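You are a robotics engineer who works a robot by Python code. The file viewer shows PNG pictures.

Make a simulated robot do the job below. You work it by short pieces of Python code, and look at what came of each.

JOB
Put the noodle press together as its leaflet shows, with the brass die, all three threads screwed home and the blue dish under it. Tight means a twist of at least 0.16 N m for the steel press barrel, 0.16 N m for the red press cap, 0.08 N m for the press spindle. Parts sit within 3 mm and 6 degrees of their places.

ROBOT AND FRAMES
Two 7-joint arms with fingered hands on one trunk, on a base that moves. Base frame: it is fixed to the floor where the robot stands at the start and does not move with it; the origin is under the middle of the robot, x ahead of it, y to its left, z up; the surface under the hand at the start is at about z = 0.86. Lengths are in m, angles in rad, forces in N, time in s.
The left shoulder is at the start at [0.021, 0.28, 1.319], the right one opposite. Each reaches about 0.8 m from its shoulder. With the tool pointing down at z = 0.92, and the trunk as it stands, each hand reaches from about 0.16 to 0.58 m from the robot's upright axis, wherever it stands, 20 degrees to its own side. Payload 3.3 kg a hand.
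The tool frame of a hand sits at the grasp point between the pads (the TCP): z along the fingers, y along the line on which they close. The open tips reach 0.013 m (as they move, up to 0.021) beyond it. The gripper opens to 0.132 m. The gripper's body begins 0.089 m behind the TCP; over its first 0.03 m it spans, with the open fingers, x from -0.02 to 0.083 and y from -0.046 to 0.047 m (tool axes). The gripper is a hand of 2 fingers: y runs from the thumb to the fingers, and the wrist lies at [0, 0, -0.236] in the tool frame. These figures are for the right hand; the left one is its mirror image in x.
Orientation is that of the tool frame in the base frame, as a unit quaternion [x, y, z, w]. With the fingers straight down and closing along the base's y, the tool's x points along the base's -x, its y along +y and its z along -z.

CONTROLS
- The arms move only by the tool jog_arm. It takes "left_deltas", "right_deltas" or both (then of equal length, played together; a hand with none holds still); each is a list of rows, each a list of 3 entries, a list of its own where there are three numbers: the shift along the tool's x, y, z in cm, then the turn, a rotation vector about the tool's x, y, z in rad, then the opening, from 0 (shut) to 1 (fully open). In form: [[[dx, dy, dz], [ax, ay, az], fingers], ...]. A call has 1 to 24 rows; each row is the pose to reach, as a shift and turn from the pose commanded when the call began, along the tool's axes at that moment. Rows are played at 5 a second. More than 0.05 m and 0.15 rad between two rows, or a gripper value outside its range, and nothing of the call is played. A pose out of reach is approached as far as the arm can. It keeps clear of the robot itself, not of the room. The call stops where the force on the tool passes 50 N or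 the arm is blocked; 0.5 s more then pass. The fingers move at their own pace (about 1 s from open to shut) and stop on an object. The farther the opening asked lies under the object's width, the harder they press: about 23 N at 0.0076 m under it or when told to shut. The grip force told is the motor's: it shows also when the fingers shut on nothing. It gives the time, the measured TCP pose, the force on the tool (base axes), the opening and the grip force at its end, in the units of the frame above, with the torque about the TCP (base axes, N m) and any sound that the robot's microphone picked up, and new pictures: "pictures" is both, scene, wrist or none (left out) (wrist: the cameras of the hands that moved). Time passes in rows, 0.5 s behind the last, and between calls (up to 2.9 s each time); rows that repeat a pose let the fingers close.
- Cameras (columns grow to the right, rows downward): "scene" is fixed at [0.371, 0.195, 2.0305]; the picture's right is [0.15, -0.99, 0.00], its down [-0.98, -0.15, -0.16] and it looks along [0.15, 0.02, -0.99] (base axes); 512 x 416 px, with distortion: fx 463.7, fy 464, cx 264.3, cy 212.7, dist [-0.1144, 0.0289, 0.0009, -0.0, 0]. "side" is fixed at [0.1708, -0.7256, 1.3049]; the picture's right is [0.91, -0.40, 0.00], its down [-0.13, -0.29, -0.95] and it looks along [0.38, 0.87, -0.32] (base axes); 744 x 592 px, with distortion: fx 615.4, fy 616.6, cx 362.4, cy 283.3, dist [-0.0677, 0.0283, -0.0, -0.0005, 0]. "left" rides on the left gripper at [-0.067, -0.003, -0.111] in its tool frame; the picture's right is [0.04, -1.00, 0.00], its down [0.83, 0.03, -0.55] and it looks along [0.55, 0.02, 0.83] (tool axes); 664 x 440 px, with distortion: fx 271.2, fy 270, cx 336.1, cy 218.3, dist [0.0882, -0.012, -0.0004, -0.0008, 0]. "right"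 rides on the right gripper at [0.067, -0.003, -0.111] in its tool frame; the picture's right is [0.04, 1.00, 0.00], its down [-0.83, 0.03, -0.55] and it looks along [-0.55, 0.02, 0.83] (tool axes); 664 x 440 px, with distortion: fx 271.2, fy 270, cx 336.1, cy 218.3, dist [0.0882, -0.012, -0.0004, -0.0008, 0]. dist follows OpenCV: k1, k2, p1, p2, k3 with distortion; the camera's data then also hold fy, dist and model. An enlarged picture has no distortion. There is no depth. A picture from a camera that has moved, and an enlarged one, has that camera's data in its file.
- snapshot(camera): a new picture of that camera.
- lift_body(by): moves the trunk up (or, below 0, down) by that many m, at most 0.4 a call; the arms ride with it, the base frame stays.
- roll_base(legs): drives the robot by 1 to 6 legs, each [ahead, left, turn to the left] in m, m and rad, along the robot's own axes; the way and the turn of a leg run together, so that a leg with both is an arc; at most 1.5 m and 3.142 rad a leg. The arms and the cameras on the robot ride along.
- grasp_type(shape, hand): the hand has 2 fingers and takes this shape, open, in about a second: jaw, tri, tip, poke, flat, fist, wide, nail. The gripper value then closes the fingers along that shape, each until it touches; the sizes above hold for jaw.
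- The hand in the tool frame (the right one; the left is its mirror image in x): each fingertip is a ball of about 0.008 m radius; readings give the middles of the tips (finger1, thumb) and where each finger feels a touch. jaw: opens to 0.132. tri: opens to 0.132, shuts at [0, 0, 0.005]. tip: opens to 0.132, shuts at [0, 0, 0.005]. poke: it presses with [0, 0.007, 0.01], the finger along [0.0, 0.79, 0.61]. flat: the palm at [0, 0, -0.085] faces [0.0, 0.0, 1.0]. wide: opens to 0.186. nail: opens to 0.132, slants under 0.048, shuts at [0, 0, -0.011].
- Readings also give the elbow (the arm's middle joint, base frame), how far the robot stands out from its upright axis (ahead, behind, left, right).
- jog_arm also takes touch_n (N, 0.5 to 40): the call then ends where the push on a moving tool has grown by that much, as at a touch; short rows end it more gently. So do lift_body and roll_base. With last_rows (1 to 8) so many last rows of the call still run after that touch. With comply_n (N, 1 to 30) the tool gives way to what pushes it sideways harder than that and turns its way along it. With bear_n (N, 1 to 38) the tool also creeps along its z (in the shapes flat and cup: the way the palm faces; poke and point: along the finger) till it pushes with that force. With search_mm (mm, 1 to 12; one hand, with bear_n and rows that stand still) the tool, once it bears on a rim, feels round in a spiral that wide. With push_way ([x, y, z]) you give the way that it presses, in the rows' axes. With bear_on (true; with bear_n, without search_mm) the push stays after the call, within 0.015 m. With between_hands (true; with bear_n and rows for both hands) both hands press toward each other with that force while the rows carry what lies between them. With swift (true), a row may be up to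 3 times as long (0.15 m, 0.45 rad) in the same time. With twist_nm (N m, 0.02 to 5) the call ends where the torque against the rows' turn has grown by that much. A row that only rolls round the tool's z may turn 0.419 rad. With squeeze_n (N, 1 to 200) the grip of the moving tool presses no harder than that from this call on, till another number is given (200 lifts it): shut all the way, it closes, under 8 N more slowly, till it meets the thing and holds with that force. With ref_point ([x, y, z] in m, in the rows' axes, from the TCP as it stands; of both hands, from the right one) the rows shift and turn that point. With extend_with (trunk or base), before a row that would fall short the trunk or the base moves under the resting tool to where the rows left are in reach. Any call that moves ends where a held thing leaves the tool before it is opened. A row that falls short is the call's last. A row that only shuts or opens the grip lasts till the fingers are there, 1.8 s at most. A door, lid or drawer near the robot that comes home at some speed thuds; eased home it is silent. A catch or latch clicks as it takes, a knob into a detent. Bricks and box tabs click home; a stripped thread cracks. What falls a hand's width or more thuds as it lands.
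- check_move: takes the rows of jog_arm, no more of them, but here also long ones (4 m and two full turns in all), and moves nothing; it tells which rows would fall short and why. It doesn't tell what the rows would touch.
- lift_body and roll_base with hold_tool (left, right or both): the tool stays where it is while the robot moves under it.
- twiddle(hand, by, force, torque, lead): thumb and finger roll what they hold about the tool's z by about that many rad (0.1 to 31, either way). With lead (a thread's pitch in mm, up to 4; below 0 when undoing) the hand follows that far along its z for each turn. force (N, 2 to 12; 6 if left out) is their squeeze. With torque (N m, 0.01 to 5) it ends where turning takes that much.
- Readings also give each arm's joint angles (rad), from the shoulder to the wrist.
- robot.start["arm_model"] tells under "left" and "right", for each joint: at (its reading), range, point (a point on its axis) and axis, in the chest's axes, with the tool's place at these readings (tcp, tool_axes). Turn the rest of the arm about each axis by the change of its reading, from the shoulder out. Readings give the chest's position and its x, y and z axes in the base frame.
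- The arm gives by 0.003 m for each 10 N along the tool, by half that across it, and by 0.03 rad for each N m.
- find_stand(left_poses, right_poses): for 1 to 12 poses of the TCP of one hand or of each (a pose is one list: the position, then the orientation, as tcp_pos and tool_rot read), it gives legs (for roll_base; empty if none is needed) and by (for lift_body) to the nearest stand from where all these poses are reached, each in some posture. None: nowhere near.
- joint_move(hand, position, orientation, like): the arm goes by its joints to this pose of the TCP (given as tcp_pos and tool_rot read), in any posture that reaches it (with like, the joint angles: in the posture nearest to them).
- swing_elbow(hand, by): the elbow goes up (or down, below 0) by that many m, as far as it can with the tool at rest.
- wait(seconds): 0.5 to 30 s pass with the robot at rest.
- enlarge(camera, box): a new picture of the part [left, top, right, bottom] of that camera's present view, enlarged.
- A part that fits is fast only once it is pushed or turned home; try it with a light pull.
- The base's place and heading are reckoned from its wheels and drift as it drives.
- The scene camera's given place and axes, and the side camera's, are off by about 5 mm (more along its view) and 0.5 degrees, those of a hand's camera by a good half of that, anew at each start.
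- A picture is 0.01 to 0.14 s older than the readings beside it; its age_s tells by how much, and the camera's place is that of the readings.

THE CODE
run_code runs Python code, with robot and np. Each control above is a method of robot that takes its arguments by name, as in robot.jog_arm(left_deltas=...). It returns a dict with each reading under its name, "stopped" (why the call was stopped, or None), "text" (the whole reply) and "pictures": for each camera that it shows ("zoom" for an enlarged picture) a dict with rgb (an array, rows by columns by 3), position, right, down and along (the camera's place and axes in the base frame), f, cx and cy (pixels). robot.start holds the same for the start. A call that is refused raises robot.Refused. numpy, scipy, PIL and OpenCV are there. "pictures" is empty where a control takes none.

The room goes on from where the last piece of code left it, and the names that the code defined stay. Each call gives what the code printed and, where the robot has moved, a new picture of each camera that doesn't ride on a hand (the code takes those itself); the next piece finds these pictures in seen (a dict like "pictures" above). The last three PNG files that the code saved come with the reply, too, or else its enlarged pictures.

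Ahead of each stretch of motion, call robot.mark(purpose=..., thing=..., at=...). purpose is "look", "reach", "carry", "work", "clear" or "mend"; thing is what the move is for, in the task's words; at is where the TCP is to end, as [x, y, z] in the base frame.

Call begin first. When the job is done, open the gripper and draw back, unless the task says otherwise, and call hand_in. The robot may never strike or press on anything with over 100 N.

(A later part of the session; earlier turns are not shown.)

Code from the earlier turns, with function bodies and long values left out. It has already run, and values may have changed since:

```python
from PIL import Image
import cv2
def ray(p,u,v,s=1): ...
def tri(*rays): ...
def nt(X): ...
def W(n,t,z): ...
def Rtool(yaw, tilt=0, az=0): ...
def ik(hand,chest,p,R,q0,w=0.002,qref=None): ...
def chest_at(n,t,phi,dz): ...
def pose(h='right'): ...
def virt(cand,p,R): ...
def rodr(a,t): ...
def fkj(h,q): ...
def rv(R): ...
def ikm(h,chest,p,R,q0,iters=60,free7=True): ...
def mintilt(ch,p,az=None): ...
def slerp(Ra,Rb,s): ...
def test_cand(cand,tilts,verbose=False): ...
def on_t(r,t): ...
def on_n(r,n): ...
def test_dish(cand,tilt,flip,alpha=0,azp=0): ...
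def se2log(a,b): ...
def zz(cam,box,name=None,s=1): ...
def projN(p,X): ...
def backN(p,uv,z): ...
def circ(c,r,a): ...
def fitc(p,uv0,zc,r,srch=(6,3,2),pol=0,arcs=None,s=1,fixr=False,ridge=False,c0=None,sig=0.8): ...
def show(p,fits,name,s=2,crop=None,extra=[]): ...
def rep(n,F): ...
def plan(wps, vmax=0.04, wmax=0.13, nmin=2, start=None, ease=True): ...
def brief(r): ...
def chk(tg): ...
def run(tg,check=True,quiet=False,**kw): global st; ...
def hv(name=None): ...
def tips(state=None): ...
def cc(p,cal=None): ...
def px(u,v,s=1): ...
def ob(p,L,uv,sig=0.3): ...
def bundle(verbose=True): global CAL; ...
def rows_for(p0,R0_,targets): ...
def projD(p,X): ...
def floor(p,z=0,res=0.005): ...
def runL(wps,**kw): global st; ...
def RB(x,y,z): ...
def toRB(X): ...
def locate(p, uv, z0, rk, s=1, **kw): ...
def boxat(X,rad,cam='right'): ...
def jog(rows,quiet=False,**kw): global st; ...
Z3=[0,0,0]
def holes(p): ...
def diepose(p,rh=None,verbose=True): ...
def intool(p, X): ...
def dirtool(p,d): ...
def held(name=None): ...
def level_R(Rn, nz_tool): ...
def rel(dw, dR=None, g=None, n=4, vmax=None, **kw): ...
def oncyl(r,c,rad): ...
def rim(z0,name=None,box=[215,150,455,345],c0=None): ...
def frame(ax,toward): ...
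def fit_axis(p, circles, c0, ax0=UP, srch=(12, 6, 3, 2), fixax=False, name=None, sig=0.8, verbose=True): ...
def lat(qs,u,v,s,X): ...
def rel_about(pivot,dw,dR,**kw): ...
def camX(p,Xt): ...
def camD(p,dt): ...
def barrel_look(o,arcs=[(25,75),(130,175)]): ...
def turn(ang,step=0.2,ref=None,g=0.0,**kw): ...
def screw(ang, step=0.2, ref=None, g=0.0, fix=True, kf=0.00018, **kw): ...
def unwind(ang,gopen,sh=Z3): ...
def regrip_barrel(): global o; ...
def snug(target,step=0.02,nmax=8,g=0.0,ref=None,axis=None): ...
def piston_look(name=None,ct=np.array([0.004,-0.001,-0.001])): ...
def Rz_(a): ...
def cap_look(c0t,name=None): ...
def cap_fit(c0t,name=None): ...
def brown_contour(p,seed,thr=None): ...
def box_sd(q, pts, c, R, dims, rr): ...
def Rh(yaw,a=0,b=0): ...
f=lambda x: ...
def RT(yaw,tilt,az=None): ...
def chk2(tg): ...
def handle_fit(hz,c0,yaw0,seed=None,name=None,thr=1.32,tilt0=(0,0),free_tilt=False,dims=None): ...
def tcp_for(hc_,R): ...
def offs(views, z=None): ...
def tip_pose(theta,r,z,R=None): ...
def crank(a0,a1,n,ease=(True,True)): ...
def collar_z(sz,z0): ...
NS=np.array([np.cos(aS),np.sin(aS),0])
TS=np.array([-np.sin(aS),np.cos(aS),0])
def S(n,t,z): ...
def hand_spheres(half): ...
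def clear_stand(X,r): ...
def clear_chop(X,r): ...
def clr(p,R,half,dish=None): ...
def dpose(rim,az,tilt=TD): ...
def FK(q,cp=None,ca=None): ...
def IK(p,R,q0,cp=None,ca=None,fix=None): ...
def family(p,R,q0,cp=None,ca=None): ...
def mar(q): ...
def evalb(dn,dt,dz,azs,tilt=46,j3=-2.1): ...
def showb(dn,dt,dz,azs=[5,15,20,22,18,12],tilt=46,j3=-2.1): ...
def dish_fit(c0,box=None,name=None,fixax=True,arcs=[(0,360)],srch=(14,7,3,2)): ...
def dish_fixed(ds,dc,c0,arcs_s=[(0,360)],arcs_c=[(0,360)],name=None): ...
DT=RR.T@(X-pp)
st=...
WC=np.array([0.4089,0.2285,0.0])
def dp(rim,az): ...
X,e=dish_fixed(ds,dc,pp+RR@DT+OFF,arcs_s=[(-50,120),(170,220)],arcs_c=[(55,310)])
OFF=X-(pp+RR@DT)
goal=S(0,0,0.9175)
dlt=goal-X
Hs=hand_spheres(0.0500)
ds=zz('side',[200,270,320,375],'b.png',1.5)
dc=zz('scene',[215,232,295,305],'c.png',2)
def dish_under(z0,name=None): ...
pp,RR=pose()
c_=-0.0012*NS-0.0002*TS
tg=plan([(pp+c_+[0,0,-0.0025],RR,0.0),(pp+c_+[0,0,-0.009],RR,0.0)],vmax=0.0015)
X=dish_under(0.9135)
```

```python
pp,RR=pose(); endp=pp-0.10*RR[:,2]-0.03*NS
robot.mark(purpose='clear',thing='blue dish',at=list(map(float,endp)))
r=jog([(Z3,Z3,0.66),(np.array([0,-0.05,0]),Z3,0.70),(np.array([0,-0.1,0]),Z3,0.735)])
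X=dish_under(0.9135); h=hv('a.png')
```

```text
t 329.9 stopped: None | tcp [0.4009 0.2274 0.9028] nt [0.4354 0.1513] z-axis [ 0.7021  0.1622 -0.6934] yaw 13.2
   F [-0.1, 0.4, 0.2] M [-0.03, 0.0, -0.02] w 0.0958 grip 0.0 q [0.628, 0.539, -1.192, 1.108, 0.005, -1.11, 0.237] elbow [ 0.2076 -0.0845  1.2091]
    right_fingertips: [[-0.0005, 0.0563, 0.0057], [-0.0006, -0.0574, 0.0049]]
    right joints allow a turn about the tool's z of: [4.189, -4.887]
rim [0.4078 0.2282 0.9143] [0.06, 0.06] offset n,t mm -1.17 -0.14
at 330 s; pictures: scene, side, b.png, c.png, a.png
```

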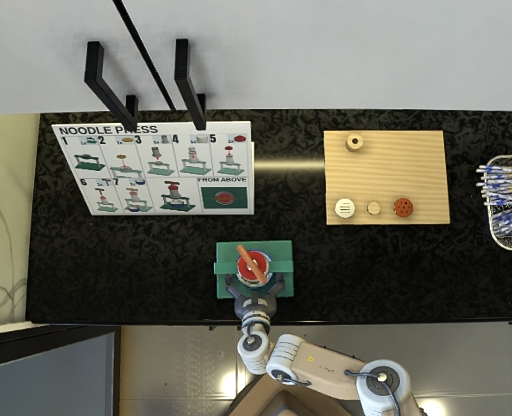

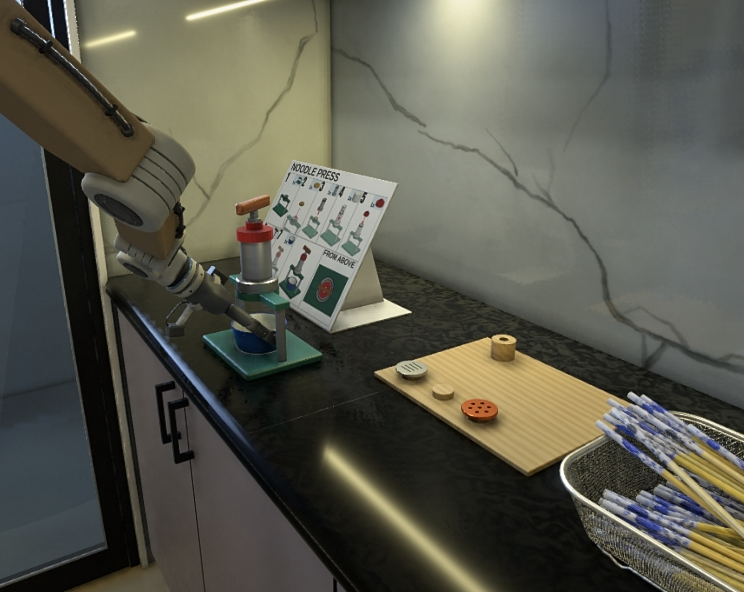

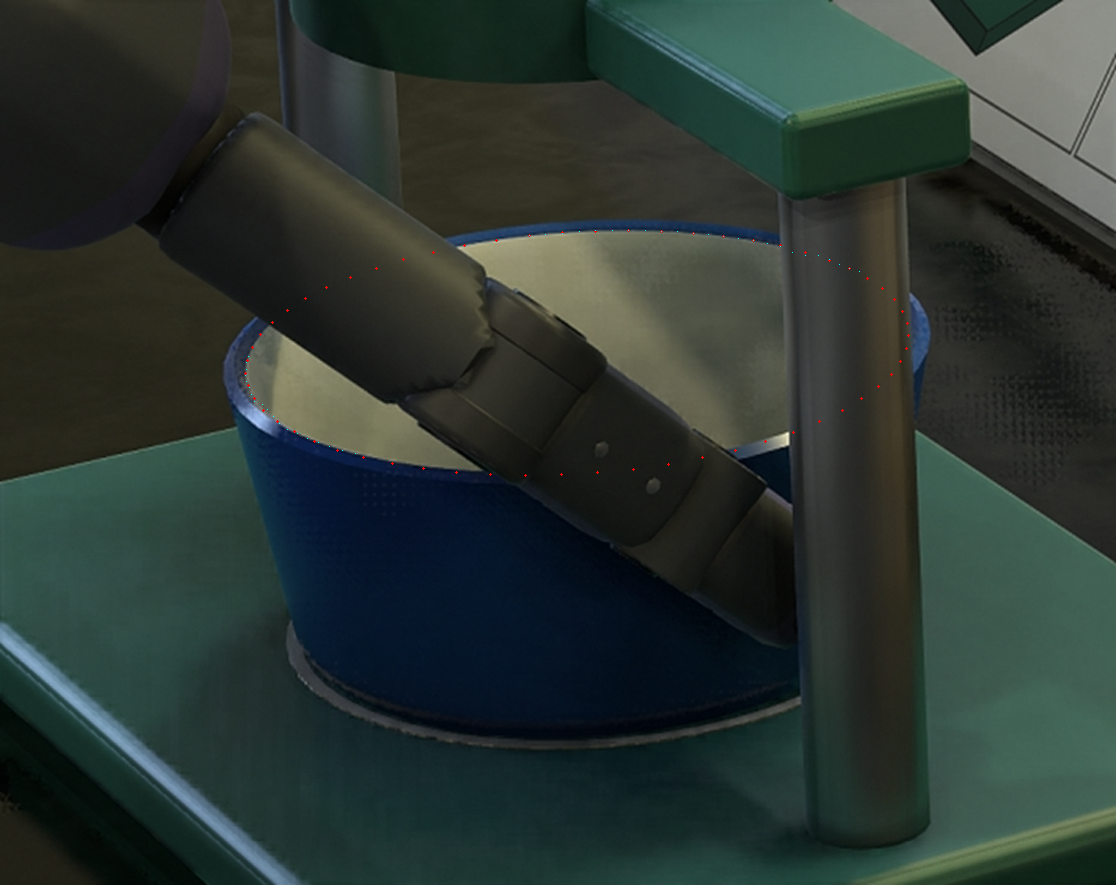

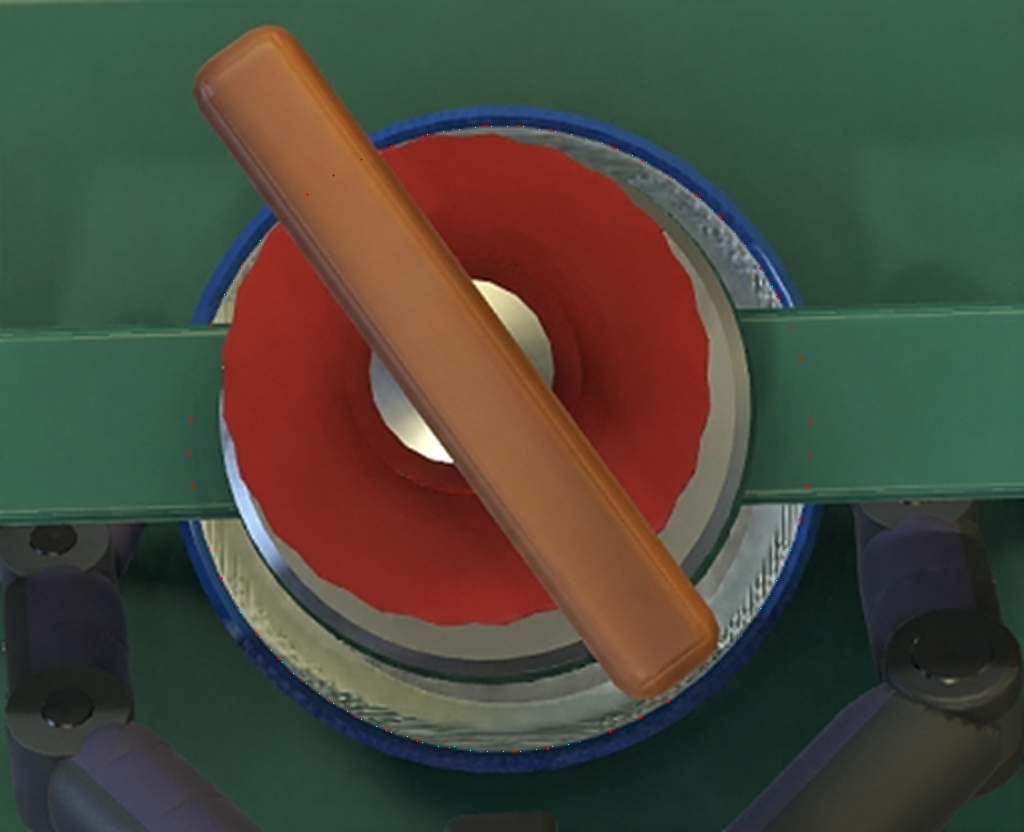

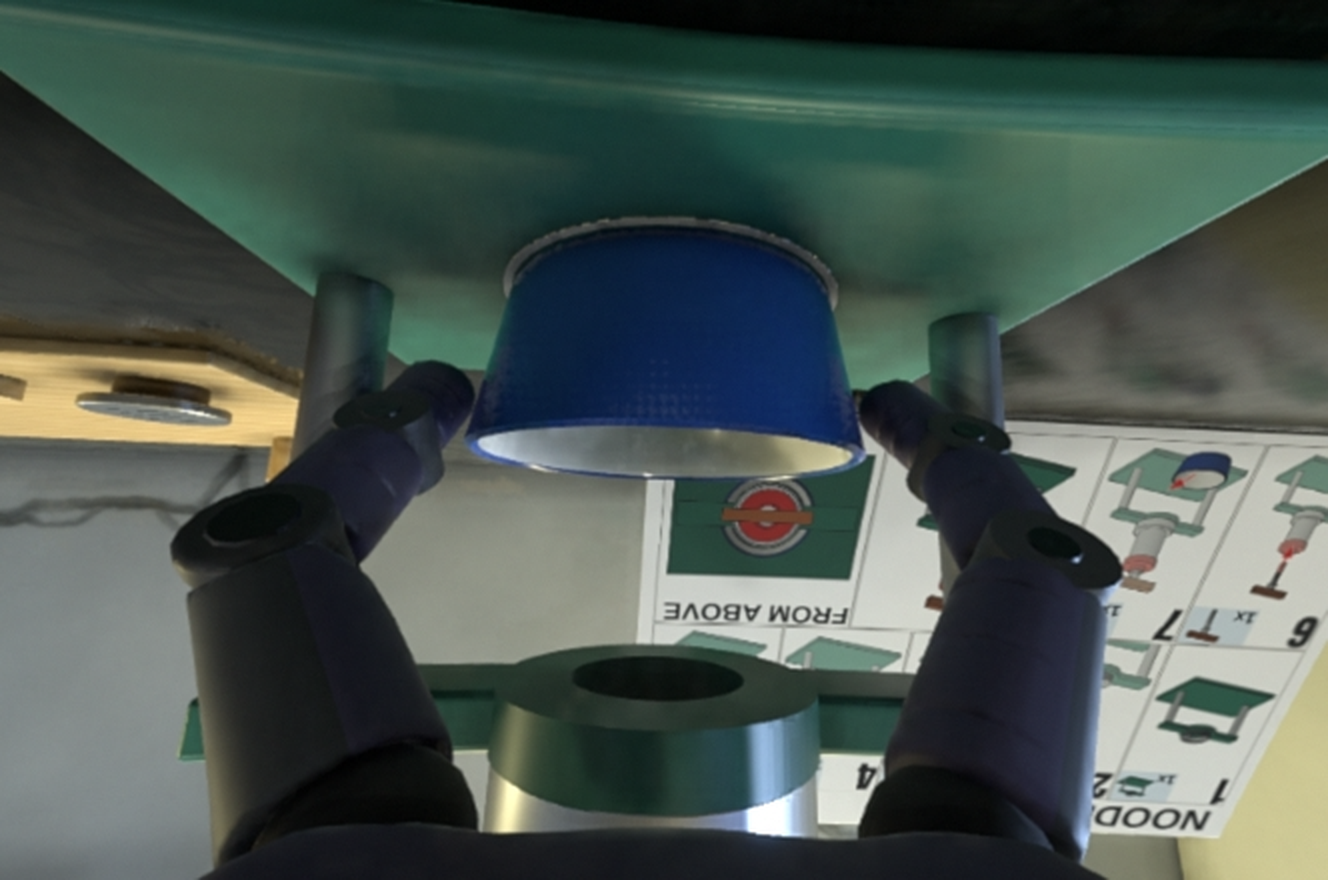

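```python
pp,RR=pose(); fw=RR[:,2].copy(); fw[2]=0; fw/=np.linalg.norm(fw)
endp=pp-0.125*fw+np.array([0,0,0.085])-0.02*TS
robot.mark(purpose='clear',thing='blue dish',at=list(map(float,endp)))
tg=plan([(pp-0.025*fw+[0,0,0.006],RR,0.735),(pp-0.06*fw+[0,0,0.028],RR,0.78),(endp,RT(15,34),1.0)],vmax=0.018)
print(len(tg),chk(tg)); q=np.array(st['right_joint angles'])
for a,b,_ in tg[::2]: q,e=IK(a,b,q); print(np.round(q,2))
r=run(tg)
X=dish_under(0.9143); fin=zz('side',[180,185,340,390],'a.png',1.5)
```

```text
11 None
[ 0.63  0.52 -1.21  1.09  0.01 -1.11  0.24]
[ 0.61  0.56 -1.23  1.26  0.03 -1.23  0.26]
[ 0.56  0.59 -1.21  1.44  0.12 -1.36  0.17]
[ 0.43  0.6  -1.02  1.62  0.22 -1.46 -0.07]
[ 0.34  0.6  -0.92  1.78  0.44 -1.57 -0.36]
[ 0.35  0.61 -0.95  1.85  0.65 -1.64 -0.54]
t 332.6 stopped: None | tcp [0.2811 0.1777 0.9897] nt [0.3086 0.124 ] z-axis [ 0.5366  0.1446 -0.8314] yaw 15.1
   F [0.6, 0.1, -0.4] M [0.02, 0.0, 0.03] w 0.1315 grip 0.0 q [0.209, 0.553, -0.597, 1.911, -0.113, -1.644, -0.079] elbow [ 0.1594 -0.1567  1.1693]
    right_fingertips: [[0.0004, 0.0737, 0.0051], [-0.0003, -0.0738, 0.0053]]
    right joints allow a turn about the tool's z of: [3.84, -3.665]
rim [0.4078 0.2282 0.9143] [0.06, 0.06] offset n,t mm -1.18 -0.12
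at 333 s; pictures: scene, side, b.png, c.png, a.png
```

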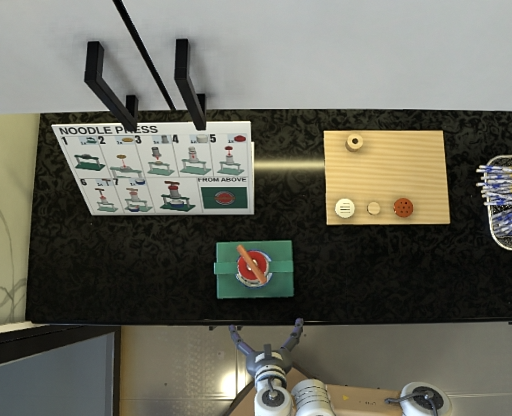

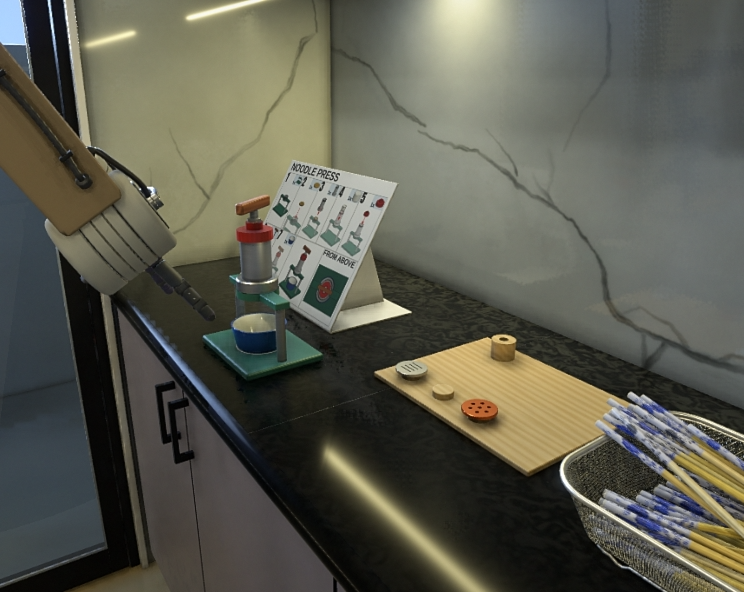

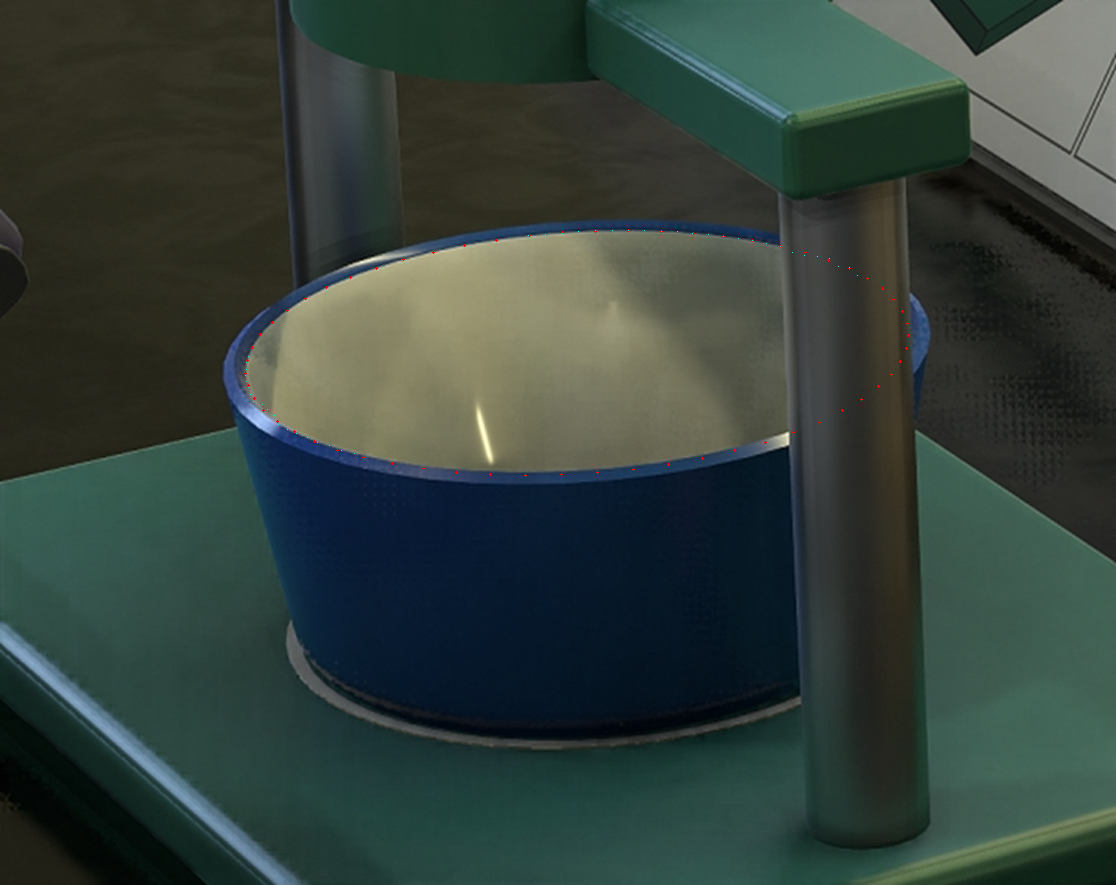

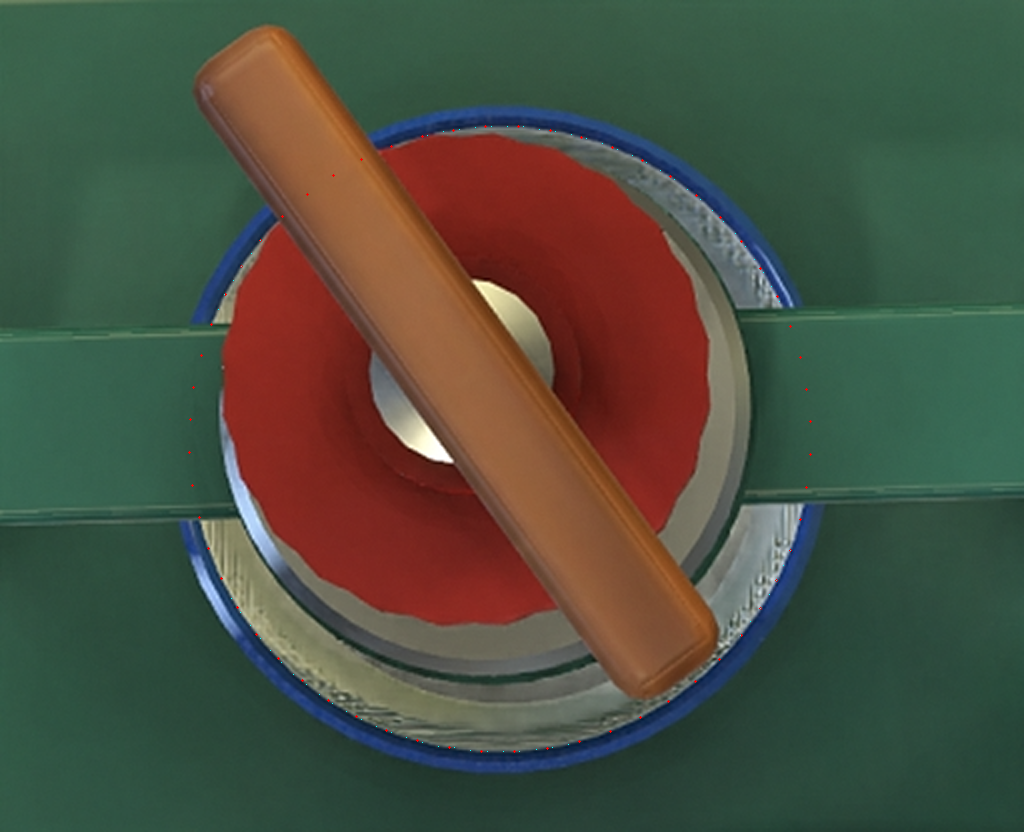

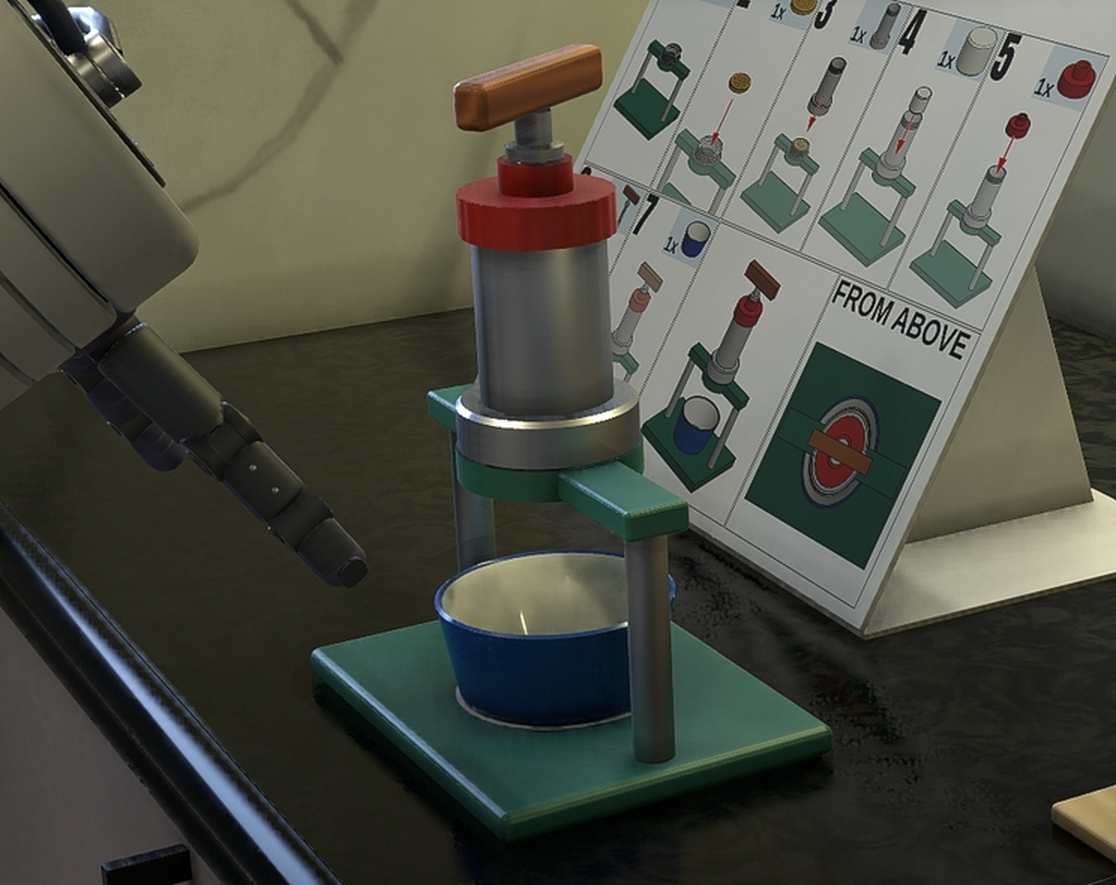

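```python
a=robot.start['pictures']['scene']['rgb']; b=robot.snapshot(camera='scene')['pictures']['scene']['rgb']
c=robot.start['pictures']['side']['rgb']; d=robot.snapshot(camera='side')['pictures']['side']['rgb']
Image.fromarray(np.hstack([a,b])).resize((1536,624),Image.LANCZOS).save('a.png'); Image.fromarray(np.hstack([c,d])).save('b.png')
def shift(A,B,box):
    f=lambda I:cv2.cvtColor(I[box[1]:box[3],box[0]:box[2]],cv2.COLOR_RGB2GRAY).astype(np.float32)
    return np.round(cv2.phaseCorrelate(f(A),f(B))[0],2)
for nm,bx in dict(leaflet=(55,125,250,215),steel=(330,195,360,222),copper=(388,195,418,222),basket=(474,150,512,250)).items(): print(nm,shift(a,b,bx))
print('stand',shift(c,d,(200,345,325,382)))
```

```text
leaflet [0.01 0.01]
steel [0.1  0.47]
copper [0.09 0.68]
basket [0.12 0.07]
stand [0.61 0.26]
at 333 s; pictures: a.png, b.png
```

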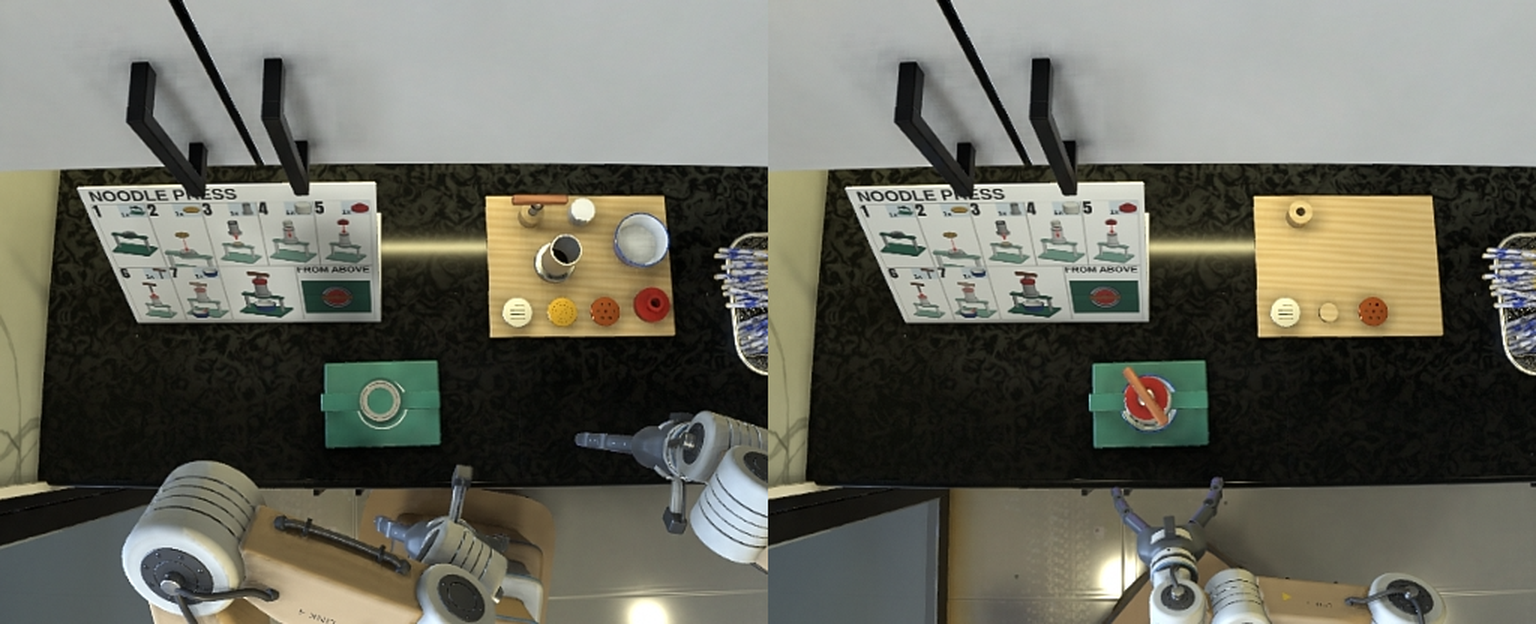

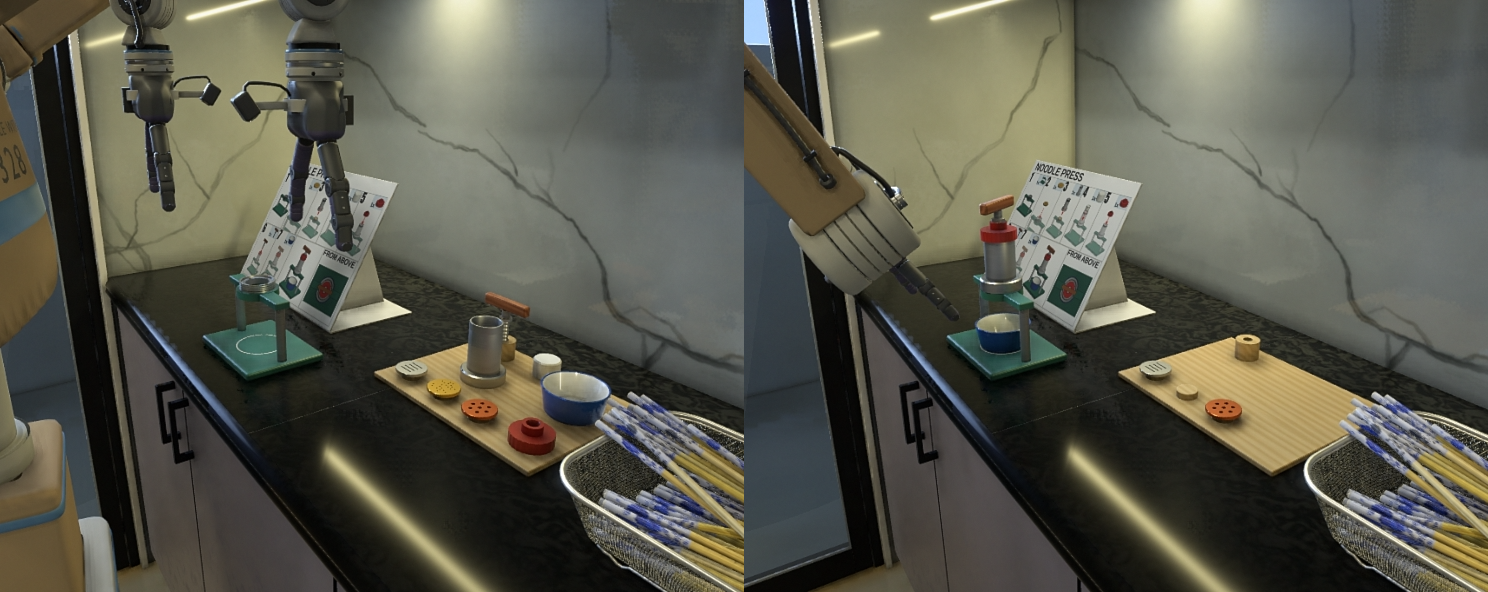

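Request:
hand_in()

```text
Handed in.
```

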